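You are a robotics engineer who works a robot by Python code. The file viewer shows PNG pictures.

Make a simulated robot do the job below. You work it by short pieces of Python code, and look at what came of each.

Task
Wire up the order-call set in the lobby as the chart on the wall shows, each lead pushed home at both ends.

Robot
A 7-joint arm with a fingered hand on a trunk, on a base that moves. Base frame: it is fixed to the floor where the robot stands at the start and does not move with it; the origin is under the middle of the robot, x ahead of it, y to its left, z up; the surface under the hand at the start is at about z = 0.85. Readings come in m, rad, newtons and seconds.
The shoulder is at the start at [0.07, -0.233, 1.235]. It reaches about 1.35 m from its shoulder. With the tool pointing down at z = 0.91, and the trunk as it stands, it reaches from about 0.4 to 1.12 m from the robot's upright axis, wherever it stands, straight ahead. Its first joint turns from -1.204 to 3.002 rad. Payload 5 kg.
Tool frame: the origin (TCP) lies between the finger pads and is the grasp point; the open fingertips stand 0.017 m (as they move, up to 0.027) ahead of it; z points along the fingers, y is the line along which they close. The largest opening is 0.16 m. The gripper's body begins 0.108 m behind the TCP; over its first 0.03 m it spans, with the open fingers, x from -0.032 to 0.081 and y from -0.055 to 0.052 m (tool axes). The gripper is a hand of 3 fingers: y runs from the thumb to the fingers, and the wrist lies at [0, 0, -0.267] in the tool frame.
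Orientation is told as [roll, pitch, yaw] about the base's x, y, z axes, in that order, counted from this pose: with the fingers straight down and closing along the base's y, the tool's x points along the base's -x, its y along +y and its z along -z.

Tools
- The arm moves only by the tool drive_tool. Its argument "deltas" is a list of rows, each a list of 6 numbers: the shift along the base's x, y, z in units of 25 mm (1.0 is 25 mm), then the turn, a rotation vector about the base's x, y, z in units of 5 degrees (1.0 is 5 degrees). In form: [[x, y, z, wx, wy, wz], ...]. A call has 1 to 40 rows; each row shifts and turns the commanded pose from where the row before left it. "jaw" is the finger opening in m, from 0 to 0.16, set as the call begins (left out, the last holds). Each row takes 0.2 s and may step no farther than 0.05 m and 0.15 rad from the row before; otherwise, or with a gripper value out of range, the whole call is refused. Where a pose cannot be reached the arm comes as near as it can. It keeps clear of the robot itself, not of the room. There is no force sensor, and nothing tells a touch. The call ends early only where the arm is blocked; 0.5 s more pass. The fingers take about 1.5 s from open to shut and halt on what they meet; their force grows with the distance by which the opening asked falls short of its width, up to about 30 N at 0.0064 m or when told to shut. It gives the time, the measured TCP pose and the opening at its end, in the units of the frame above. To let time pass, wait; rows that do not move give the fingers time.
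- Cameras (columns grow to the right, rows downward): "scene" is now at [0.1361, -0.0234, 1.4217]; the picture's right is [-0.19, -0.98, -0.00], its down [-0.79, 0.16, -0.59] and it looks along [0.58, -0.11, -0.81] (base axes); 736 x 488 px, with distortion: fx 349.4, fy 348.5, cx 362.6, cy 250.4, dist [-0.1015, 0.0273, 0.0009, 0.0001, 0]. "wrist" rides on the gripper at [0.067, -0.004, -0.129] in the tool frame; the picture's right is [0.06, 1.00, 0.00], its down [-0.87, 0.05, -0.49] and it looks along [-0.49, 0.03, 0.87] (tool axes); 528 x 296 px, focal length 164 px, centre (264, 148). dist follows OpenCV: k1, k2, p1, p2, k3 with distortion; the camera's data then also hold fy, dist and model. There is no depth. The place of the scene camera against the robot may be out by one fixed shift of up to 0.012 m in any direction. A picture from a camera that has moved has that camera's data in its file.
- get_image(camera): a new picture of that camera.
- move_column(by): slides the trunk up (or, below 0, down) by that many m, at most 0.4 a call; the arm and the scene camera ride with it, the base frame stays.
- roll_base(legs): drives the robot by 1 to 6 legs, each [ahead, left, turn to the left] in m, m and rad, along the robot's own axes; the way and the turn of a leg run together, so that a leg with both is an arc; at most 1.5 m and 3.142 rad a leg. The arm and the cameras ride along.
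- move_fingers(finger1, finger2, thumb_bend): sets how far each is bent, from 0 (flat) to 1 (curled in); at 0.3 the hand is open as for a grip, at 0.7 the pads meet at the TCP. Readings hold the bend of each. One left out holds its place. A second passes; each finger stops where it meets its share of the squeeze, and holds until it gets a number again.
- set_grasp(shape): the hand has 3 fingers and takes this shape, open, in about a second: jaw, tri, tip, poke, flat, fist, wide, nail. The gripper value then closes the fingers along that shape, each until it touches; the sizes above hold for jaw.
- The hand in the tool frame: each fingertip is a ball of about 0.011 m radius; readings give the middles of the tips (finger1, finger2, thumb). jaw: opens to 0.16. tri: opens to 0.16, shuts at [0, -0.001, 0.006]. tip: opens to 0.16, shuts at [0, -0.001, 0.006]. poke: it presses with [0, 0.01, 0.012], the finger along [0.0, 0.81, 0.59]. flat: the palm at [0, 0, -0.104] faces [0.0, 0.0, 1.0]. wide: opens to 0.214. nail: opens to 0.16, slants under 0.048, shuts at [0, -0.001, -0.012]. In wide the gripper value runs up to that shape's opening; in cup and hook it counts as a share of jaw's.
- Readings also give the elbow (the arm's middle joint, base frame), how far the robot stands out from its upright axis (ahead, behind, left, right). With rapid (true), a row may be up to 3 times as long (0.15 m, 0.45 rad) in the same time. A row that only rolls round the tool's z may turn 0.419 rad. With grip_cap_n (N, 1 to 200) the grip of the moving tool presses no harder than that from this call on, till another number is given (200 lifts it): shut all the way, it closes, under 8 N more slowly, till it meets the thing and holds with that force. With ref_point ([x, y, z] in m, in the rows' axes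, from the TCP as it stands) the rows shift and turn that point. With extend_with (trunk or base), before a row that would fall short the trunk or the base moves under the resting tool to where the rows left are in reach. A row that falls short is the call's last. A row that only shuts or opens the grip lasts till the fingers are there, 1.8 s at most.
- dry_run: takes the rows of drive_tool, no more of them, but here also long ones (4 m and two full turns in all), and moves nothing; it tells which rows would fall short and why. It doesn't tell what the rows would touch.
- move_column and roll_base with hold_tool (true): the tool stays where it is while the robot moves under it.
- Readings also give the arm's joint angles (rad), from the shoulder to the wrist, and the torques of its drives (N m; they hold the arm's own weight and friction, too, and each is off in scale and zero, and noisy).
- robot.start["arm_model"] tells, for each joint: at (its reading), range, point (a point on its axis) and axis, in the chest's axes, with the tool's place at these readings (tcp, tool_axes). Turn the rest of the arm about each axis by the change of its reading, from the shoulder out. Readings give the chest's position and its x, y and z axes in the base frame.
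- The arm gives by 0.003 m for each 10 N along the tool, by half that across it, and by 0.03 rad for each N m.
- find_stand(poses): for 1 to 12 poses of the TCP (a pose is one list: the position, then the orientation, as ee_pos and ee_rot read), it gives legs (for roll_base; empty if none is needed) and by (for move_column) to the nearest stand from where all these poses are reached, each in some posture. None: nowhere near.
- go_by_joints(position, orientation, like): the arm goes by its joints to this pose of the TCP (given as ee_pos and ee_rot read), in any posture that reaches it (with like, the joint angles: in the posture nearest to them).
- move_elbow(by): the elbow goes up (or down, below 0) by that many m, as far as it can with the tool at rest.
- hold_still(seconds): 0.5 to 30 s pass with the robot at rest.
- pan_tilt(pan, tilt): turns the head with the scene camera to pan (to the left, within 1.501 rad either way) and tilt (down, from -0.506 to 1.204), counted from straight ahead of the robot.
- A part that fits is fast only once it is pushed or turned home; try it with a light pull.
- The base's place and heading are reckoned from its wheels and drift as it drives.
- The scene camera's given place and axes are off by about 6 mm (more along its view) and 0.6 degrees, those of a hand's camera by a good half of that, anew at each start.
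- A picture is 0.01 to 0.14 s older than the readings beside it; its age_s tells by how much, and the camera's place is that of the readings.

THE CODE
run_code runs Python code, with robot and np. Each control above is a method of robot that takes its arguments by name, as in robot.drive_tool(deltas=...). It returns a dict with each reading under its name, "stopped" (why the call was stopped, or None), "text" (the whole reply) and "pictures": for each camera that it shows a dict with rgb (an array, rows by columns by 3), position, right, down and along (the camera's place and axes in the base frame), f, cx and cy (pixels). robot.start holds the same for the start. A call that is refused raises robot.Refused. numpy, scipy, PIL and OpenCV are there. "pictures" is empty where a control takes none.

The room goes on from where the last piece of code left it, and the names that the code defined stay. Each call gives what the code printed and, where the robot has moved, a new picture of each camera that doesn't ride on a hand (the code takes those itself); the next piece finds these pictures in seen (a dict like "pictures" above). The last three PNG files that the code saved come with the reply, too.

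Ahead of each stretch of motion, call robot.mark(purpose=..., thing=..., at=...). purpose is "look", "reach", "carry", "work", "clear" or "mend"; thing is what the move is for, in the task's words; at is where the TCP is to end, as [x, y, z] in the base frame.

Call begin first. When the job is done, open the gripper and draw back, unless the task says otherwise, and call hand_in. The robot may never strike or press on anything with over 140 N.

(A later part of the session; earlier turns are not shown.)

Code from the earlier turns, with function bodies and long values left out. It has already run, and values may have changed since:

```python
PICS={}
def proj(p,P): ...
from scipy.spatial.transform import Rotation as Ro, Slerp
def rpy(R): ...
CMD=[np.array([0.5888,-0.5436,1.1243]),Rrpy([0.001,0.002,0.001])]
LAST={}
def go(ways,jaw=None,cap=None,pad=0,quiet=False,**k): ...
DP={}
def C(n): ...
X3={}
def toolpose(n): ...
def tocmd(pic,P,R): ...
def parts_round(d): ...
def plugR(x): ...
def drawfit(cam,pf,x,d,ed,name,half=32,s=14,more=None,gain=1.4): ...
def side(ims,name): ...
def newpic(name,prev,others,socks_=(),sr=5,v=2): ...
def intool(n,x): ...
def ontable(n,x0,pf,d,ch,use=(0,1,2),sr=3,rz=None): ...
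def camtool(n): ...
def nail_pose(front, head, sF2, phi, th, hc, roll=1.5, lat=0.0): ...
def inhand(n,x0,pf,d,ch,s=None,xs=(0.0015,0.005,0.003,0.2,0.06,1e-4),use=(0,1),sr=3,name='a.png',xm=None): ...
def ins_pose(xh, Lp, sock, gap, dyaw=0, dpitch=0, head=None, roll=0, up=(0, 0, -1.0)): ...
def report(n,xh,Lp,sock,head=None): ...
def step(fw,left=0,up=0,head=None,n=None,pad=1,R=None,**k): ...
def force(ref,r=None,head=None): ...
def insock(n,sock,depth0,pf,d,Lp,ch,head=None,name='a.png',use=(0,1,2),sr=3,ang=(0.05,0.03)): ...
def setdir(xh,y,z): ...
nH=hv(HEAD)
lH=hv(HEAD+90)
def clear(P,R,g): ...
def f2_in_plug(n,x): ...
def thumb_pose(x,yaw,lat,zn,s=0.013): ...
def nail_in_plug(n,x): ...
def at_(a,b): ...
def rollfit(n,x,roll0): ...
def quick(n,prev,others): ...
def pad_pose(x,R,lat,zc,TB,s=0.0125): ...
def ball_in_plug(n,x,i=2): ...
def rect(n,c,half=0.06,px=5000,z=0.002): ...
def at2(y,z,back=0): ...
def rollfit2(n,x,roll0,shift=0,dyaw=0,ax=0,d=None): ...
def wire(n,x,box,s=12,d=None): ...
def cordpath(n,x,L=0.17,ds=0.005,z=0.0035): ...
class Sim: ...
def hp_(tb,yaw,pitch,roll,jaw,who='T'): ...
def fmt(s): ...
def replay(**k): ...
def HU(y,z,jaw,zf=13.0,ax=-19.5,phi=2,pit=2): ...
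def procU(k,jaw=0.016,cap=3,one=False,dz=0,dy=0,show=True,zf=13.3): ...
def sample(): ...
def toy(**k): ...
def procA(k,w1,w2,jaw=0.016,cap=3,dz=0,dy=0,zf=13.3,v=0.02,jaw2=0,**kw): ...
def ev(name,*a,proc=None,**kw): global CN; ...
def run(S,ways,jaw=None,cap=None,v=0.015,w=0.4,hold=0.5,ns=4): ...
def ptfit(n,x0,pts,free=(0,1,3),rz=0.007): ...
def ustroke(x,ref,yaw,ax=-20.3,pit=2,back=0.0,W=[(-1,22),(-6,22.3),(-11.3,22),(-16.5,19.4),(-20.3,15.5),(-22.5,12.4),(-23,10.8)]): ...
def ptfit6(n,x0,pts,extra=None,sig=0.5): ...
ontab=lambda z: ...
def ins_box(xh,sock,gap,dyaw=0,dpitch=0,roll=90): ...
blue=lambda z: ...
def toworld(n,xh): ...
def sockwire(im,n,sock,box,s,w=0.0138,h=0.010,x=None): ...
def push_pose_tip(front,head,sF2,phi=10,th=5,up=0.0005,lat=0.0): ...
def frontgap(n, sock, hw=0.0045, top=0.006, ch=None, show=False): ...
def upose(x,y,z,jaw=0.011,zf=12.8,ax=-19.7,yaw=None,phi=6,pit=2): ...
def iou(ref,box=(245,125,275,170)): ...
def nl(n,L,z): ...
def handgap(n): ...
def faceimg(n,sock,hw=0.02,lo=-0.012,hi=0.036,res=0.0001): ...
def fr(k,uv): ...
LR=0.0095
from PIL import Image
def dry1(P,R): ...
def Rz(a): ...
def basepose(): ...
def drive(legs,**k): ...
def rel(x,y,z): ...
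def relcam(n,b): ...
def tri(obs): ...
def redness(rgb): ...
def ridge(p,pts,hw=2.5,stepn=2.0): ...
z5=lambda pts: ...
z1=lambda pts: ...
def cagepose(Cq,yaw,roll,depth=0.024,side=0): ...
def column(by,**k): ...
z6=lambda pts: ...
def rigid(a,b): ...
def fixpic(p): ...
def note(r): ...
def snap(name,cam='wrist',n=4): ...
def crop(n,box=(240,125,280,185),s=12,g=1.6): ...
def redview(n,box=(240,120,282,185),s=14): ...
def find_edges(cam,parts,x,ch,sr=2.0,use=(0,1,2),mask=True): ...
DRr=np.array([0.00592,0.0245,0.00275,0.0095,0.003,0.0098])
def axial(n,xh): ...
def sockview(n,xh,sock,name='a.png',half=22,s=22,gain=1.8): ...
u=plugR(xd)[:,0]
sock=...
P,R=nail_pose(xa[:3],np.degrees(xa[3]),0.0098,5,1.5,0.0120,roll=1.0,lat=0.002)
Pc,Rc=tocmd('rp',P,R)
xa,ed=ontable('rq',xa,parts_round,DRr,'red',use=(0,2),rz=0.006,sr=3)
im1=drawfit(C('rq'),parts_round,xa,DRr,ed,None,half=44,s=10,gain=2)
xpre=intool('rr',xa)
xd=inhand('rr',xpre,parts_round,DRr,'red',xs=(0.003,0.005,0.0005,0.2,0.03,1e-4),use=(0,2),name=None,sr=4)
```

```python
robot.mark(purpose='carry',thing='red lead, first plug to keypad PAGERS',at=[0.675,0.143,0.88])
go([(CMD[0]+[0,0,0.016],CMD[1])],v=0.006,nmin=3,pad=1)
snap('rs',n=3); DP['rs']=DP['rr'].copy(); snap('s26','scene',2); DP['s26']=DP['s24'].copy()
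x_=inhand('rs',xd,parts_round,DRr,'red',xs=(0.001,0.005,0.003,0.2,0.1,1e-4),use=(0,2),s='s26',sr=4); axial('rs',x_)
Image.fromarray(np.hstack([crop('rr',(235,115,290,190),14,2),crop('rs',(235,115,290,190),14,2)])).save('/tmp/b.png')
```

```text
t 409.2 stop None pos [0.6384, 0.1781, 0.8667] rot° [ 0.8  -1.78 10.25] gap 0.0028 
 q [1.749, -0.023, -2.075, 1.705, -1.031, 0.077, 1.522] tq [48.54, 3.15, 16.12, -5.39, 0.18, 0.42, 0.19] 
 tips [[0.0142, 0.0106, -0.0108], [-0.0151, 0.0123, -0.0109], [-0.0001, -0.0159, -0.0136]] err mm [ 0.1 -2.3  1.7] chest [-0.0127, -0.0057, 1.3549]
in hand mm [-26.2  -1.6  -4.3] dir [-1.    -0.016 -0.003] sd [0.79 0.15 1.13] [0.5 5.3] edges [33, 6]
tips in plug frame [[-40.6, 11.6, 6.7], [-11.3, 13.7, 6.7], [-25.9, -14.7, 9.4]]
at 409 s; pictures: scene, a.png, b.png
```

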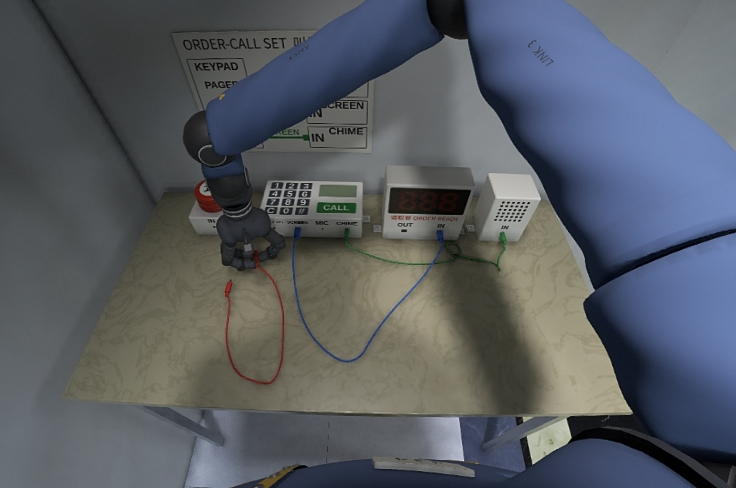

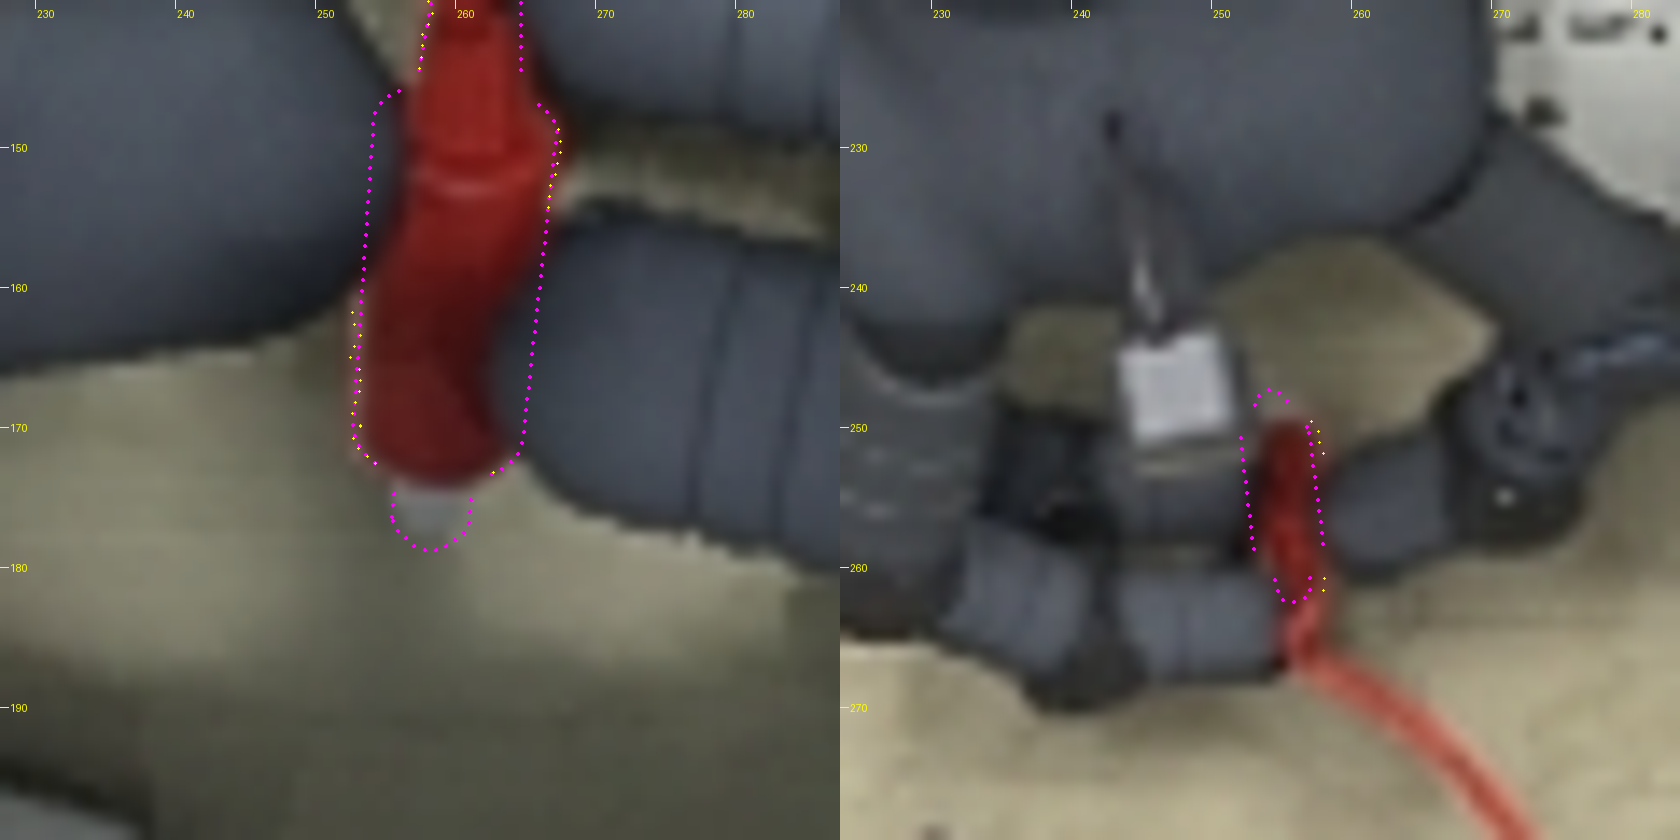

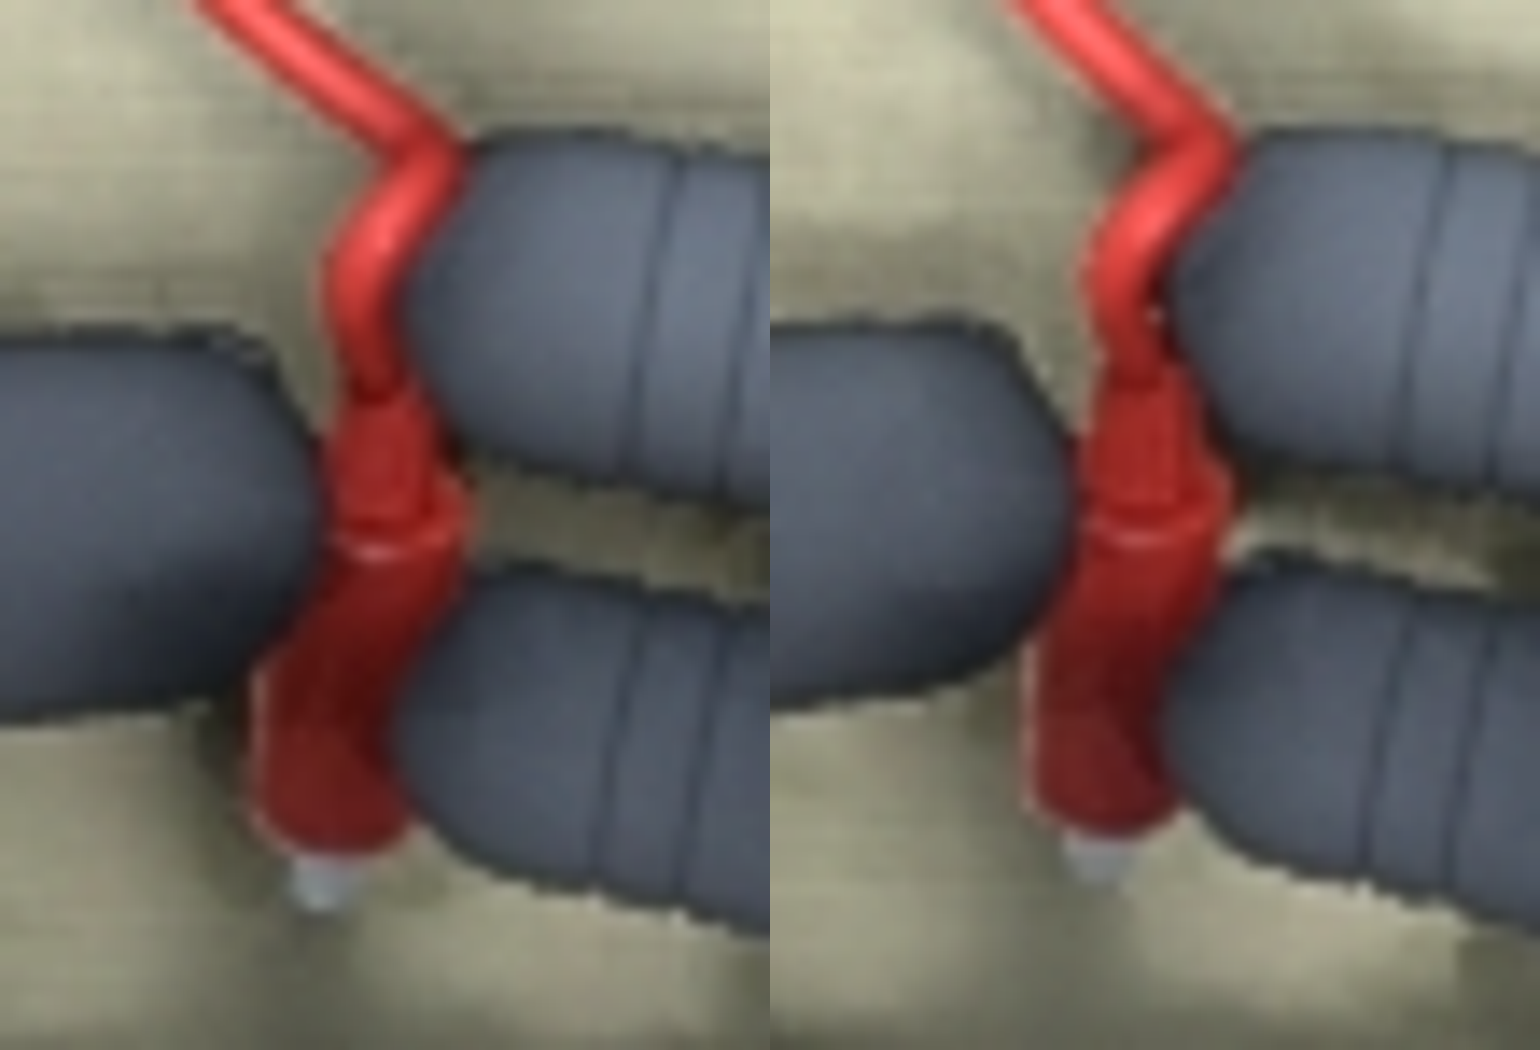

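```python
xh=setdir(np.r_[-0.0266,-0.0016,-0.0037,xd[3:]],-0.016,0.045)
P,R=ins_pose(xh,LR,sock,0.012,roll=-7); Pc,Rc=tocmd('pa',P,R); print(Pc,np.degrees(rpy(Rc)))
print([clear(ins_pose(xh,LR,sock,g,roll=-7)[0],R,0.004) for g in (0,-0.0095)])
Rm=Slerp([0,1],Ro.from_matrix([CMD[1],Rc]))(0.6).as_matrix()
go([(Pc-0.02*nH+0.012*lH,Rm),(Pc-0.008*nH,Rc),(Pc,Rc)],v=0.009,w=0.07,smooth=1,pad=1)
newpic('pg','pa',['s23','s2','k2a'],['pagers'],v=0); sock=X3['pagers'].copy()
x_=inhand('pg',xh,parts_round,DRr,'red',xs=(0.0005,0.005,0.002,0.2,0.03,1e-4),use=(0,2),name=None); axial('pg',x_)
report('pg',xh,LR,sock); report('pg',x_,LR,sock)
side([drawfit(camtool('pg'),parts_round,x_,DRr,None,None,half=38,s=12,gain=1.6,more=proj(C('pg'),[sock])),Image.fromarray(crop('pg',(235,115,290,190),12,2))],'a.png')
```

```text
[0.6762 0.1428 0.8812] [-7.1343 -2.4626 -6.319 ]
[(np.float64(9.0), 'keypad', [-15.0, 28.0, -20.0]), (np.float64(-0.5), 'keypad', [-15.0, 28.0, -20.0])]
t 411.7 stop None pos [0.6766, 0.141, 0.8825] rot° [-7.39 -2.41 -6.59] gap 0.0027 
 q [1.761, -0.054, -2.082, 1.607, -1.182, 0.148, 1.74] tq [49.35, 2.74, 14.19, -6.02, -0.31, 0.69, 0.13] 
 tips [[0.0142, 0.0106, -0.0108], [-0.0151, 0.0123, -0.0109], [-0.0001, -0.0159, -0.0136]] err mm [ 0.4 -1.8  1.3] chest [-0.0133, -0.004, 1.3564]
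pg pa 79 med shift [ 0.2 -0.8] | pg s23 54 med shift [-0.5 -0.6] | pg s2 65 med shift [-0.7 -0.6] | pg k2a 57 med shift [ 0.3 -0.8] | 
tool vis [0.6767 0.1417 0.8802] [-7.29 -2.27 -6.6 ] tips clear mm [29.4 30.4 36.1]
in hand mm [-26.7  -1.6  -3. ] dir [-0.998 -0.013  0.06 ] sd [0.44 0.16 0.78] [0.4 1.4] edges [32]
tips in plug frame [[-41.5, 11.7, 5.3], [-12.3, 13.8, 7.2], [-27.0, -14.6, 9.0]]
tip rel socket: in -11.54 left -1.47 up 0.39 mm; yaw -0.1 pitch -0.2
tip rel socket: in -11.37 left -1.58 up -0.49 mm; yaw -0.1 pitch -1.1
Traceback (most recent call last):
  File "code215", line 9, in <module>
    side([drawfit(camtool('pg'),parts_round,x_,DRr,None,None,half=38,s=12,gain=1.6,more=proj(C('pg'),[sock])),Image.fromarray(crop('pg',(235,115,290,190),12,2))],'a.png')
    ~~~~^^^^^^^^^^^^^^^^^^^^^^^^^^^^^^^^^^^^^^^^^^^^^^^^^^^^^^^^^^^^^^^^^^^^^^^^^^^^^^^^^^^^^^^^^^^^^^^^^^^^^^^^^^^^^^^^^^^^^^^^^^^^^^^^^^^^^^^^^^^^^^^^^^^^^^^^^^^^^^^^^^
  File "code19", line 82, in side
    def side(ims,name): Image.fromarray(np.hstack([np.array(i) for i in ims])).save(name)
                                        ~~~~~~~~~^^^^^^^^^^^^^^^^^^^^^^^^^^^^
ValueError: all the input array dimensions except for the concatenation axis must match exactly, but along dimension 0, the array at index 0 has size 912 and the array at index 1 has size 900
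at 412 s; pictures: scene
```

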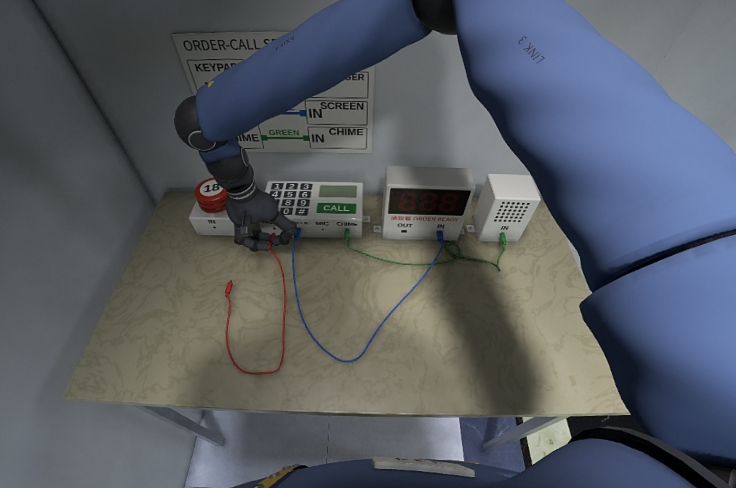

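```python
xh=x_.copy(); xh[2]=-0.0033
robot.mark(purpose='work',thing='red lead, plug into keypad PAGERS',at=[0.697,0.140,0.881])
step(9.5,1.2,0.0,n=4,quiet=True)
newpic('ph','pg',['s23','k2a'],v=0)
x_=inhand('ph',xh,parts_round,DRr,'red',xs=(0.0005,0.005,0.002,0.2,0.03,1e-4),use=(0,2),name=None)
report('ph',xh,LR,sock); report('ph',x_,LR,sock); sockview('ph',x_,sock,half=24,s=18); tq1=LAST['joint torques']
Image.fromarray(np.hstack([crop(n,(235,115,290,190),10,2) for n in ('rs','pg','ph')])).save('/tmp/b.png')
```

```text
ph pg 71 med shift [-1.1  2.3] | ph s23 45 med shift [-1.2  2.3] | ph k2a 50 med shift [-1.1  2.3] | 
tool vis [0.6866 0.1414 0.8795] [-7.31 -2.22 -6.49] tips clear mm [28.8 29.8 35.5]
in hand mm [-26.8  -1.6  -3.8] dir [-0.998 -0.009  0.064] sd [0.44 0.17 1.1 ] [0.4 1.6] edges [27]
tip rel socket: in -1.55 left -0.37 up -0.84 mm; yaw 0.0 pitch -1.1
tip rel socket: in -1.48 left -0.25 up -0.34 mm; yaw 0.2 pitch -1.4
at 413 s; pictures: scene, a.png, b.png
```

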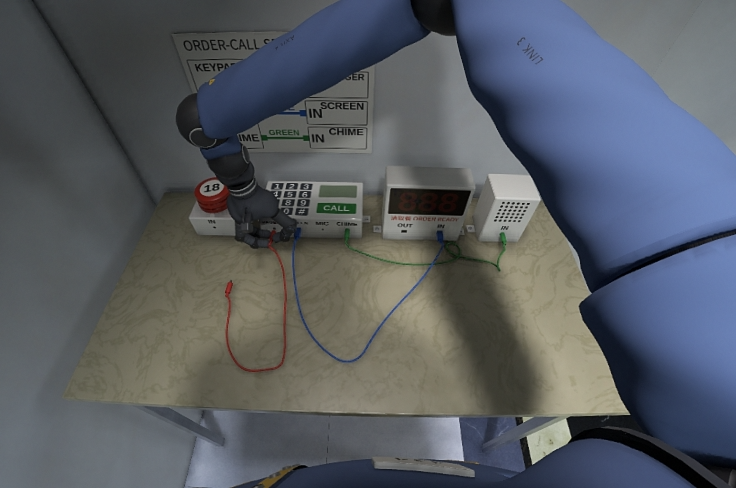

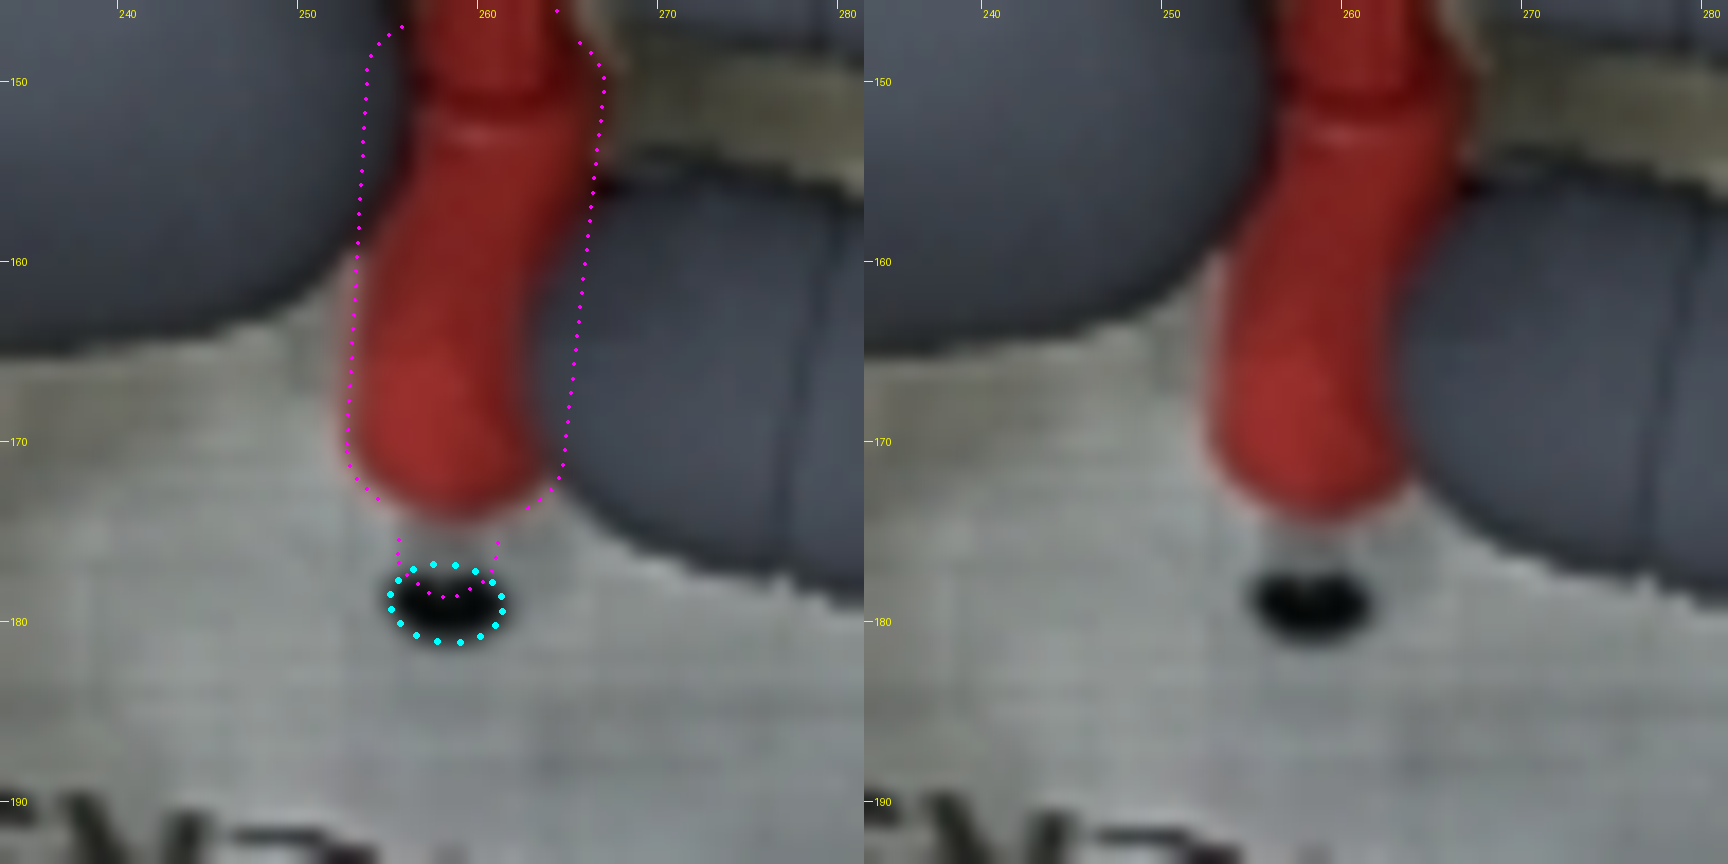

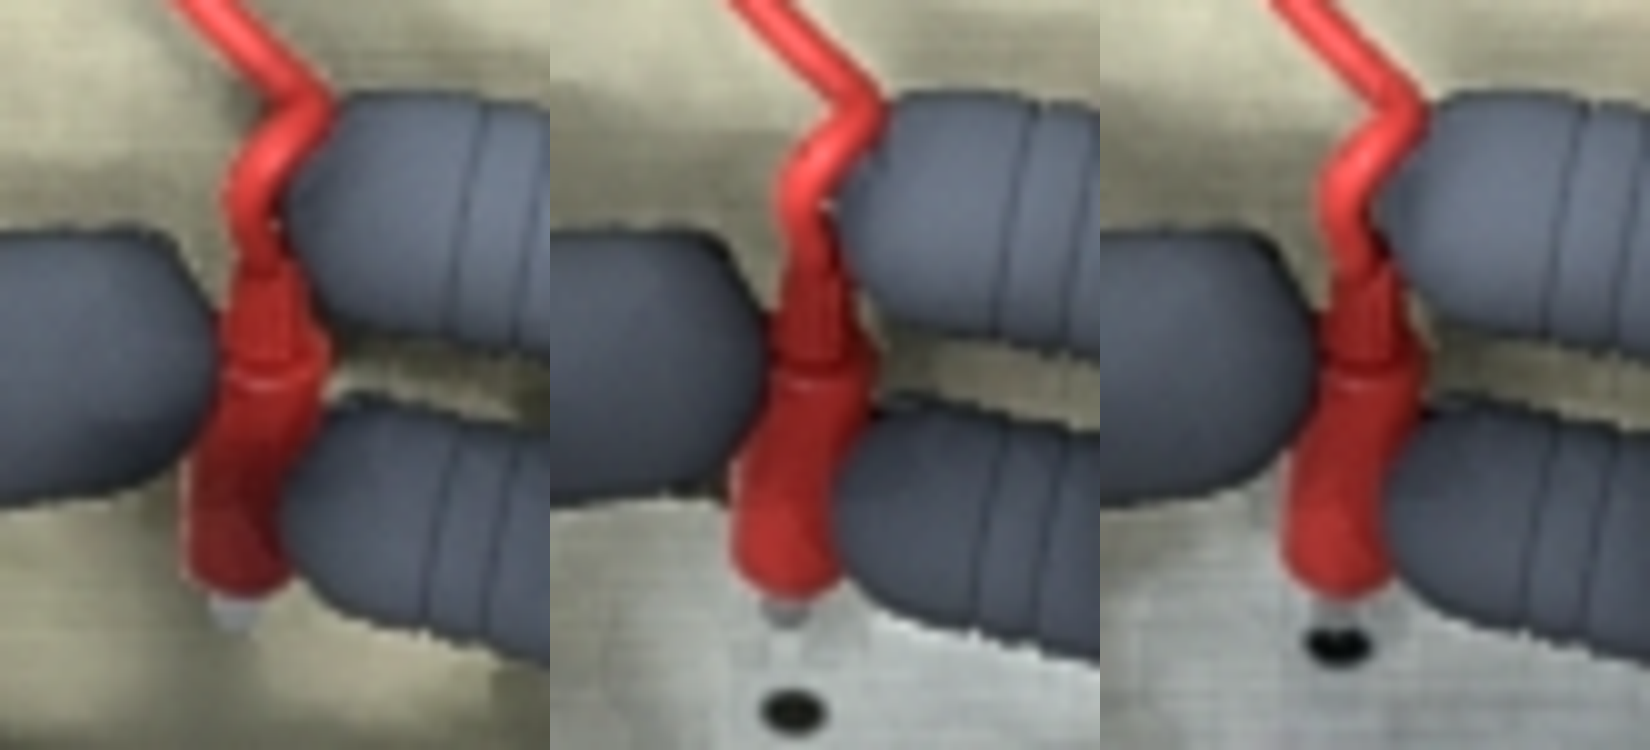

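```python
step(5.2,0.2,0.7,n=3,quiet=True); force(tq1); print(LAST['fingertips'],LAST['ee_pos'],CMD[0])
newpic('pi','ph',['s23','k2a'],v=0); report('pi',xh,LR,sock)
xs_=insock('pi',sock,0.0035,parts_round,DRr,LR,'red',use=(0,2),name=None)
x_=intool('pi',xs_); print(np.round(x_[:3]*1e3,1)); sockview('pi',x_,sock,half=30,s=15)
```

```text
hand pushes: forward 2.4 left -1.2 up 0.3 N
[[0.0142, 0.0106, -0.0108], [-0.0151, 0.0123, -0.0109], [-0.0004, -0.0147, -0.0128]] [0.6895, 0.1422, 0.8831] [0.6909 0.1423 0.8819]
pi ph 77 med shift [ 0.3 -1. ] | pi s23 42 med shift [ 0.3 -1.2] | pi k2a 49 med shift [ 0.3 -1.1] | 
tool vis [0.6911 0.1413 0.8813] [-7.29 -2.31 -6.49] tips clear mm [30.6 31.6 36.4]
tip rel socket: in 2.88 left 0.05 up 1.04 mm; yaw 0.0 pitch -1.0
body front from face 8.02 mm (±0.80), yaw 1.7 pitch 0.1 tips in plug frame [[-39.6, 13.7, 5.5], [-10.3, 15.2, 6.5], [-25.4, -11.3, 11.3]]
[-25.3  -1.8  -2.1]
at 414 s; pictures: scene, a.png
```

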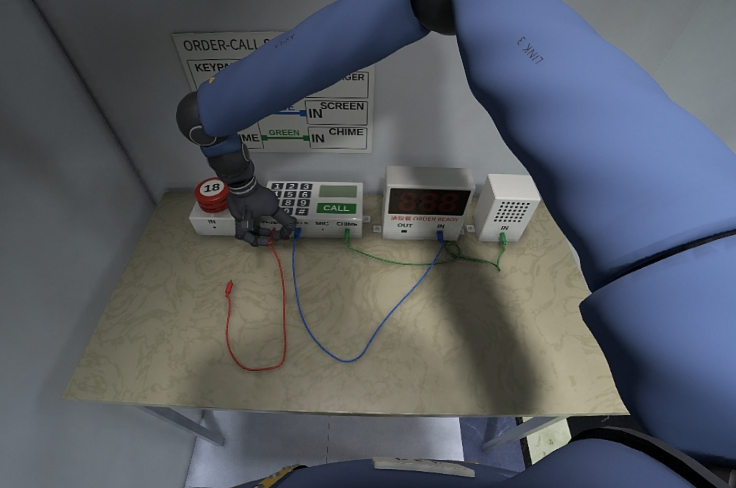

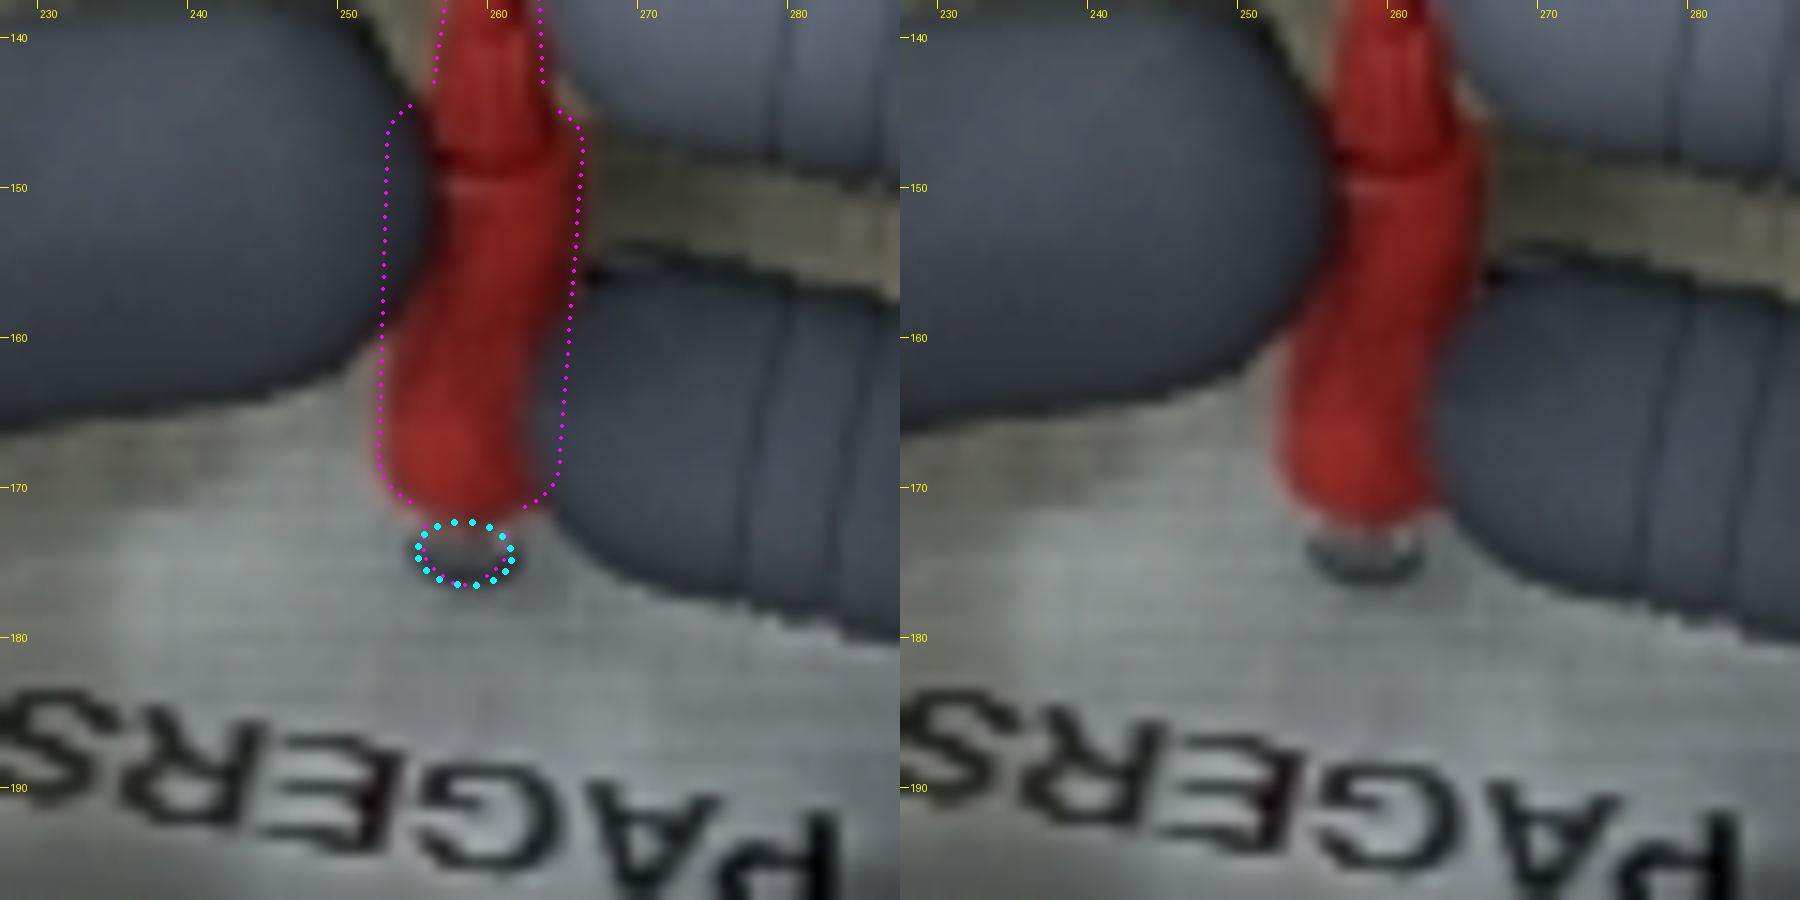

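```python
go([(CMD[0],CMD[1])],jaw=0.0005,cap=17,nmin=2,quiet=True); force(tq1); print(LAST['fingertips'],LAST['finger_gap'],LAST['ee_pos'])
newpic('pj','pi',['s23','k2a'],v=0)
xs_=insock('pj',sock,0.002,parts_round,DRr,LR,'red',use=(0,2),name=None,ang=(0.15,0.03))
x_=intool('pj',xs_); print(np.round(x_[:3]*1e3,1)); sockview('pj',x_,sock,half=30,s=15)
Image.fromarray(np.hstack([crop(n,(235,115,290,190),10,2) for n in ('ph','pi','pj')])).save('/tmp/b.png')
```

```text
hand pushes: forward 1.5 left -1.5 up 0.2 N
[[0.0145, 0.0092, -0.0124], [-0.0151, 0.0123, -0.0109], [-0.0004, -0.0145, -0.0134]] 0.0019 [0.6898, 0.1422, 0.8832]
pj pi 80 med shift [0. 0.] | pj s23 44 med shift [ 0.  -0.1] | pj k2a 52 med shift [ 0.1 -0.1] | 
tool vis [0.6915 0.1413 0.8814] [-7.3  -2.31 -6.45] tips clear mm [32.4 31.7 37. ]
body front from face 6.26 mm (±2.52), yaw 0.8 pitch 0.0 tips in plug frame [[-41.6, 11.8, 7.3], [-11.9, 14.9, 6.6], [-26.7, -11.5, 11.9]]
[-26.6  -1.7  -2. ]
at 415 s; pictures: scene, a.png, b.png
```

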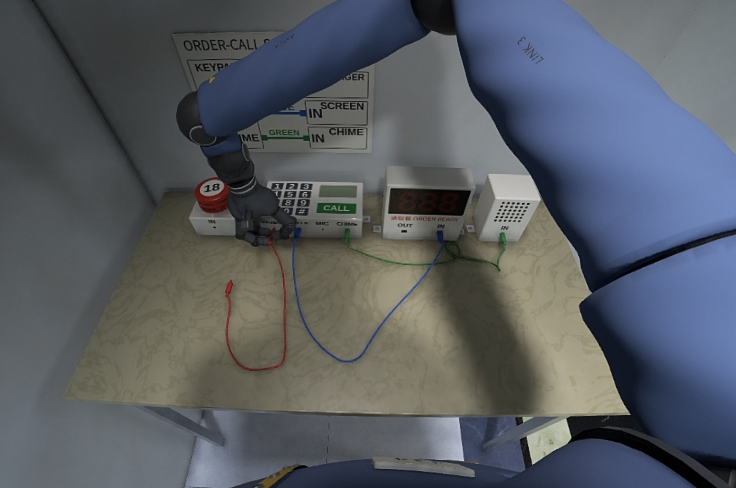

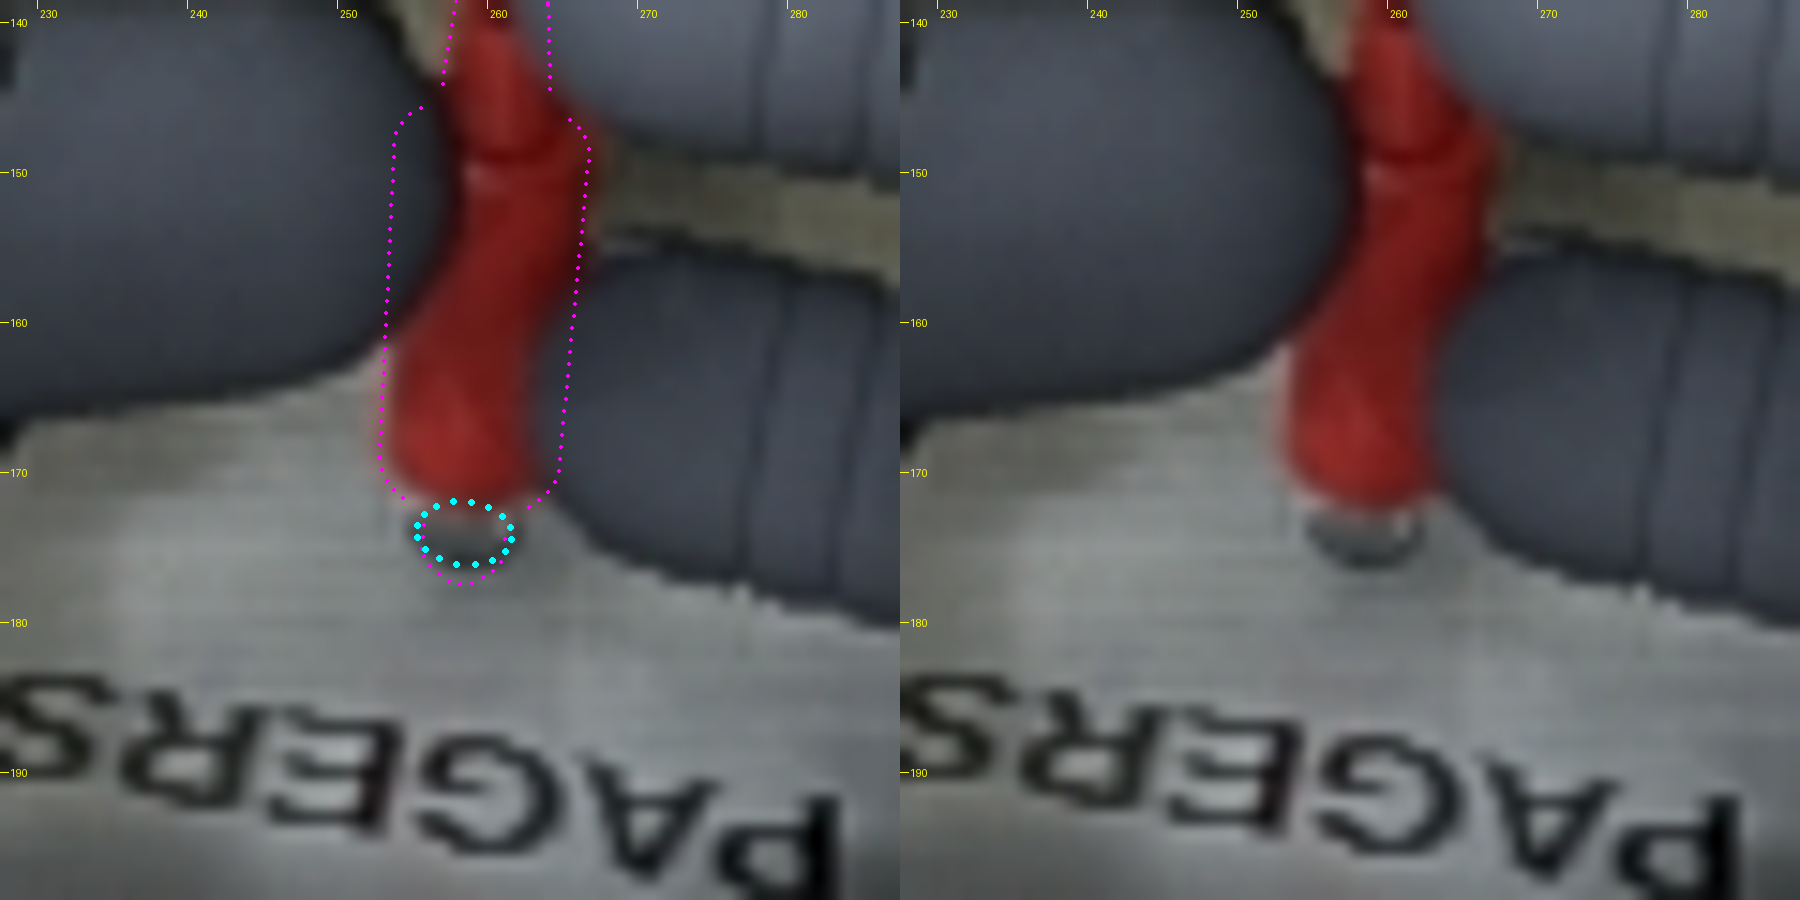

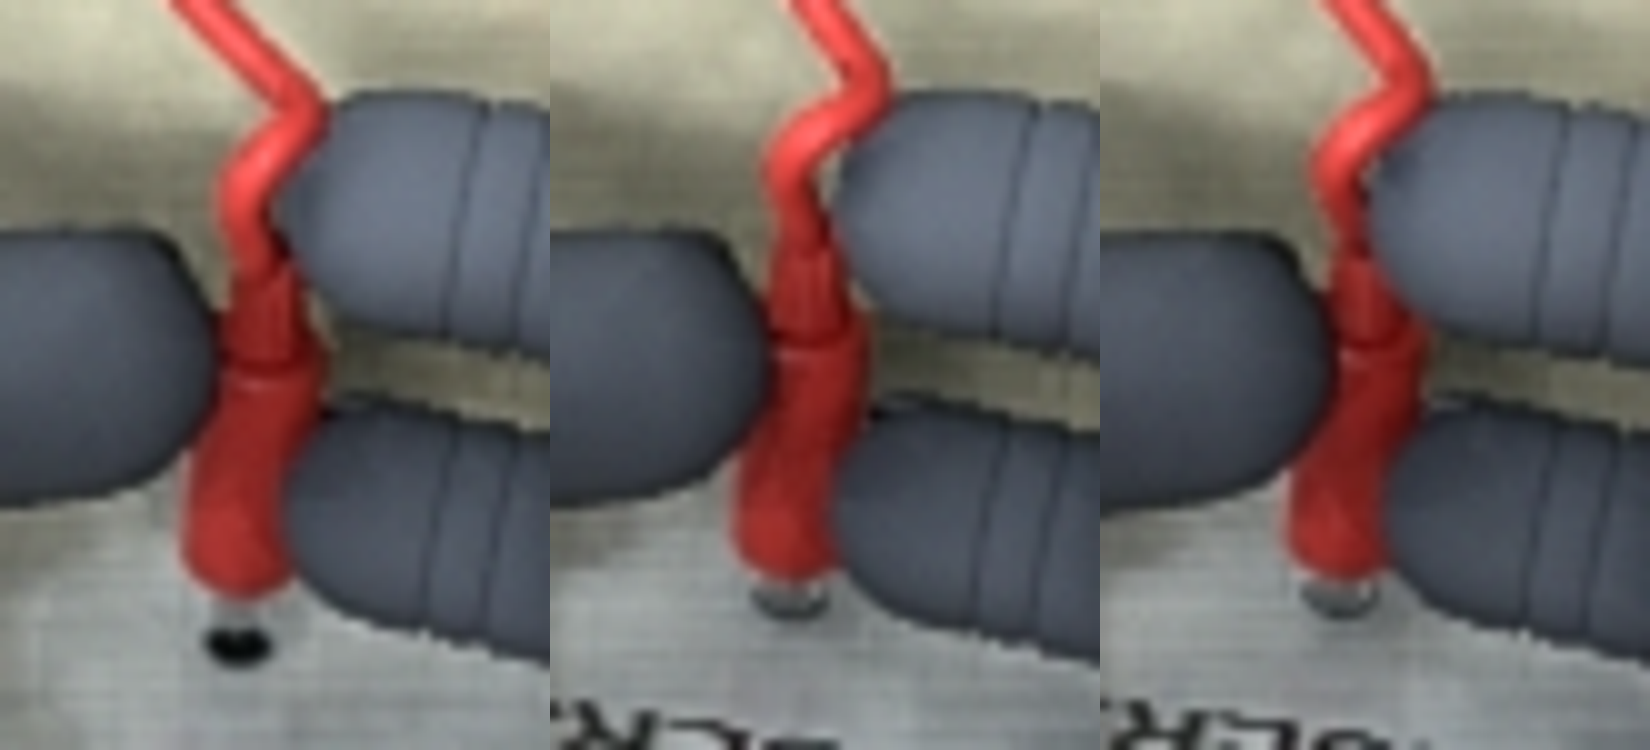

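```python
step(6.0,0.0,-0.7,n=4,quiet=True); force(tq1); print(LAST['fingertips'],LAST['finger_gap'],LAST['ee_pos'],CMD[0])
newpic('pk','pj',['s23','k2a'],v=0); report('pk',xh,LR,sock)
RG=lambda r:r[...,0]-r[...,1]
print([round(frontgap(n,sock,hw=0.001,ch=RG),1) for n in ('pc','pd','pf','pi','pj','pk')])
xs_=insock('pk',sock,0.005,parts_round,DRr,LR,'red',use=(0,2),name=None)
x_=intool('pk',xs_); print(np.round(x_[:3]*1e3,1)); sockview('pk',x_,sock,half=30,s=15)
Image.fromarray(np.hstack([crop(n,(235,115,290,190),10,2) for n in ('pi','pj','pk')])).save('/tmp/b.png')
```

```text
hand pushes: forward 8.3 left -1.3 up -0.7 N
[[0.0145, 0.0092, -0.0124], [-0.0151, 0.0123, -0.0109], [-0.0004, -0.0145, -0.0134]] 0.0007 [0.6945, 0.1408, 0.8822] [0.6969 0.1415 0.8812]
pk pj 75 med shift [0.4 1.1] | pk s23 40 med shift [0.6 0.7] | pk k2a 47 med shift [0.6 1. ] | 
tool vis [0.6946 0.1413 0.8805] [-7.34 -2.23 -6.39] tips clear mm [31.5 30.8 36.1]
tip rel socket: in 6.44 left 0.60 up 0.17 mm; yaw 0.1 pitch -1.1
[np.float64(5.7), np.float64(4.8), np.float64(8.9), np.float64(7.5), np.float64(7.3), np.float64(4.6)]
body front from face 5.68 mm (±2.65), yaw -0.3 pitch -0.0 tips in plug frame [[-39.2, 11.3, 6.4], [-9.6, 15.0, 5.6], [-23.8, -11.7, 11.0]]
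[-24.1  -2.1  -3. ]
at 416 s; pictures: scene, a.png, b.png
```

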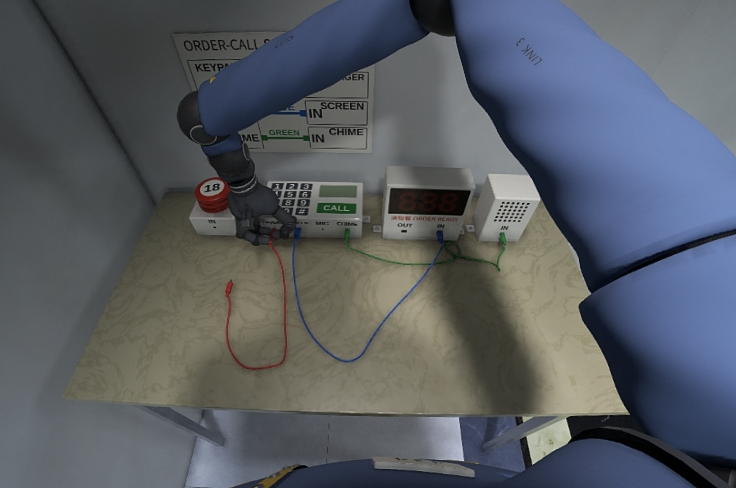

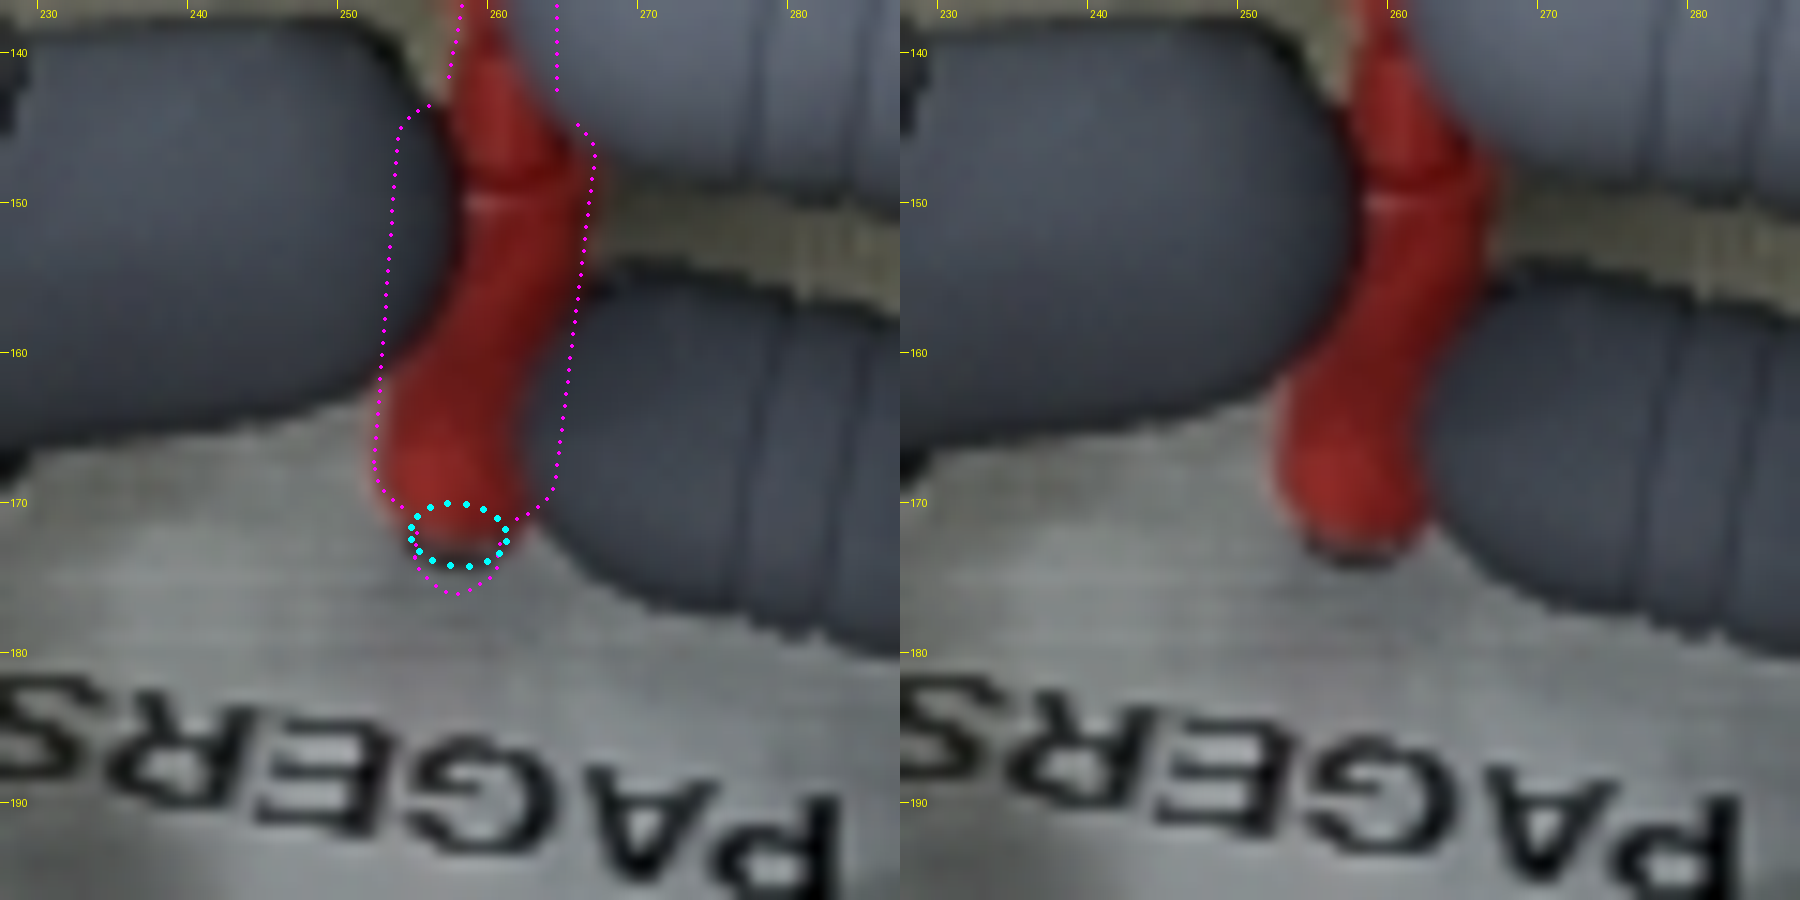

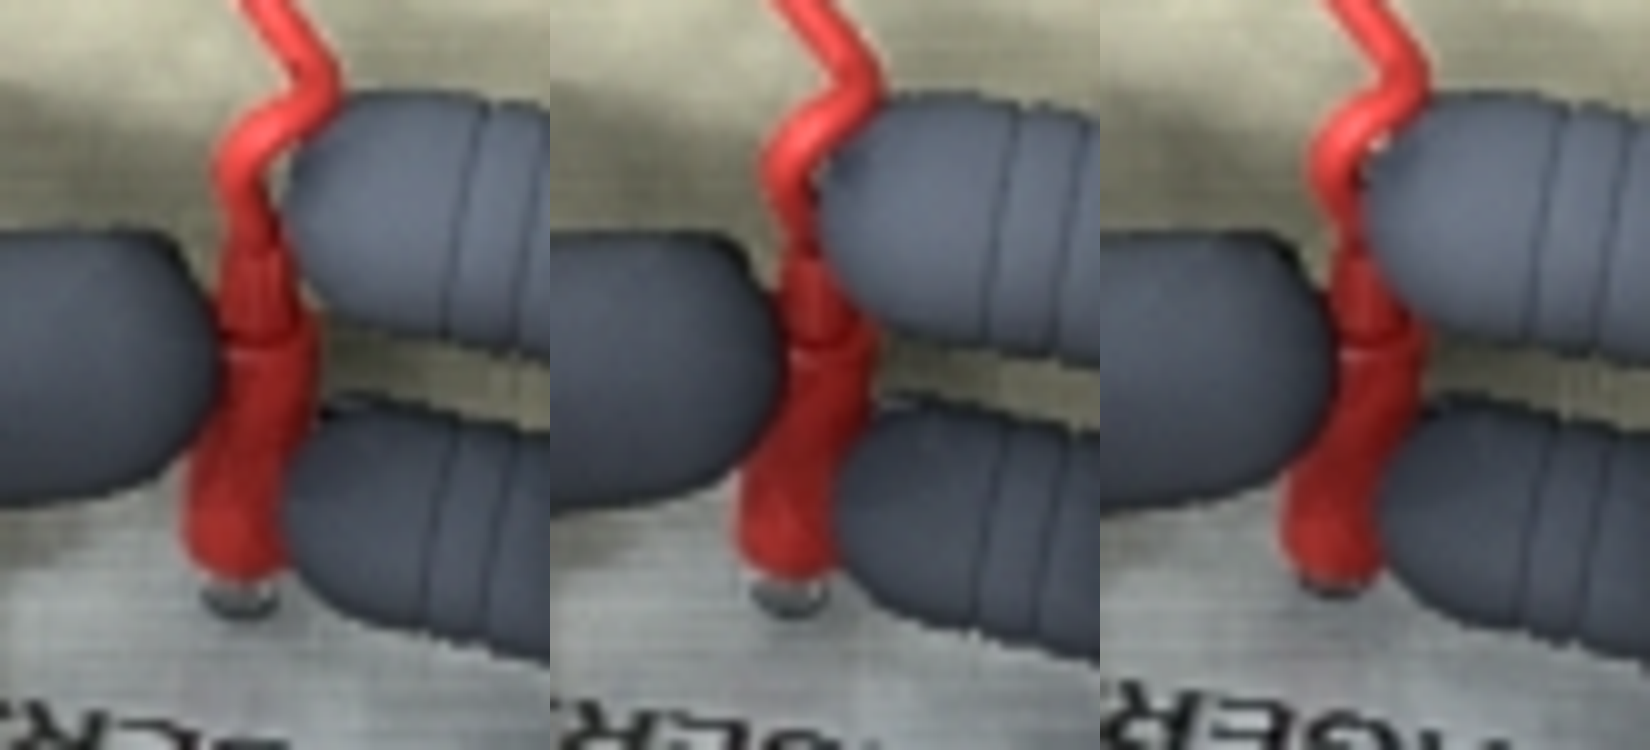

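```python
go([(CMD[0]+0.0065*nH-0.0003*lH,CMD[1])],cap=30,v=0.0016,nmin=4,ease=False,pad=1,quiet=True); force(tq1); print(LAST['fingertips'],LAST['finger_gap'],LAST['ee_pos'],CMD[0])
newpic('pl','pk',['s23','k2a'],v=0); report('pl',xh,LR,sock)
print(round(frontgap('pl',sock,hw=0.001,ch=RG),1))
pv,Rv=toolpose('pl'); T=PICS['pl']['tips']@Rv.T+pv; print('F2 front to face',(sock-T[1])@nH*1e3-11)
Image.fromarray(np.hstack([crop(n,(235,115,290,190),10,2) for n in ('pj','pk','pl')])).save('/tmp/b.png')
```

```text
hand pushes: forward 13.7 left -0.3 up -0.9 N
[[0.0153, 0.0095, -0.011], [-0.0151, 0.0123, -0.0109], [-0.0002, -0.0129, -0.013]] 0.0001 [0.6999, 0.1401, 0.8812] [0.7033 0.1403 0.8812]
pl pk 67 med shift [-1.  -1.3] | pl s23 35 med shift [-0.7 -1.5] | pl k2a 41 med shift [-0.8 -1.3] | 
tool vis [0.6997 0.14   0.8803] [-7.33 -2.14 -6.32] tips clear mm [29.9 30.5 35.3]
tip rel socket: in 11.64 left 0.06 up -0.11 mm; yaw 0.2 pitch -1.2
-0.1
F2 front to face -0.9483322461171735
at 418 s; pictures: scene, b.png
```

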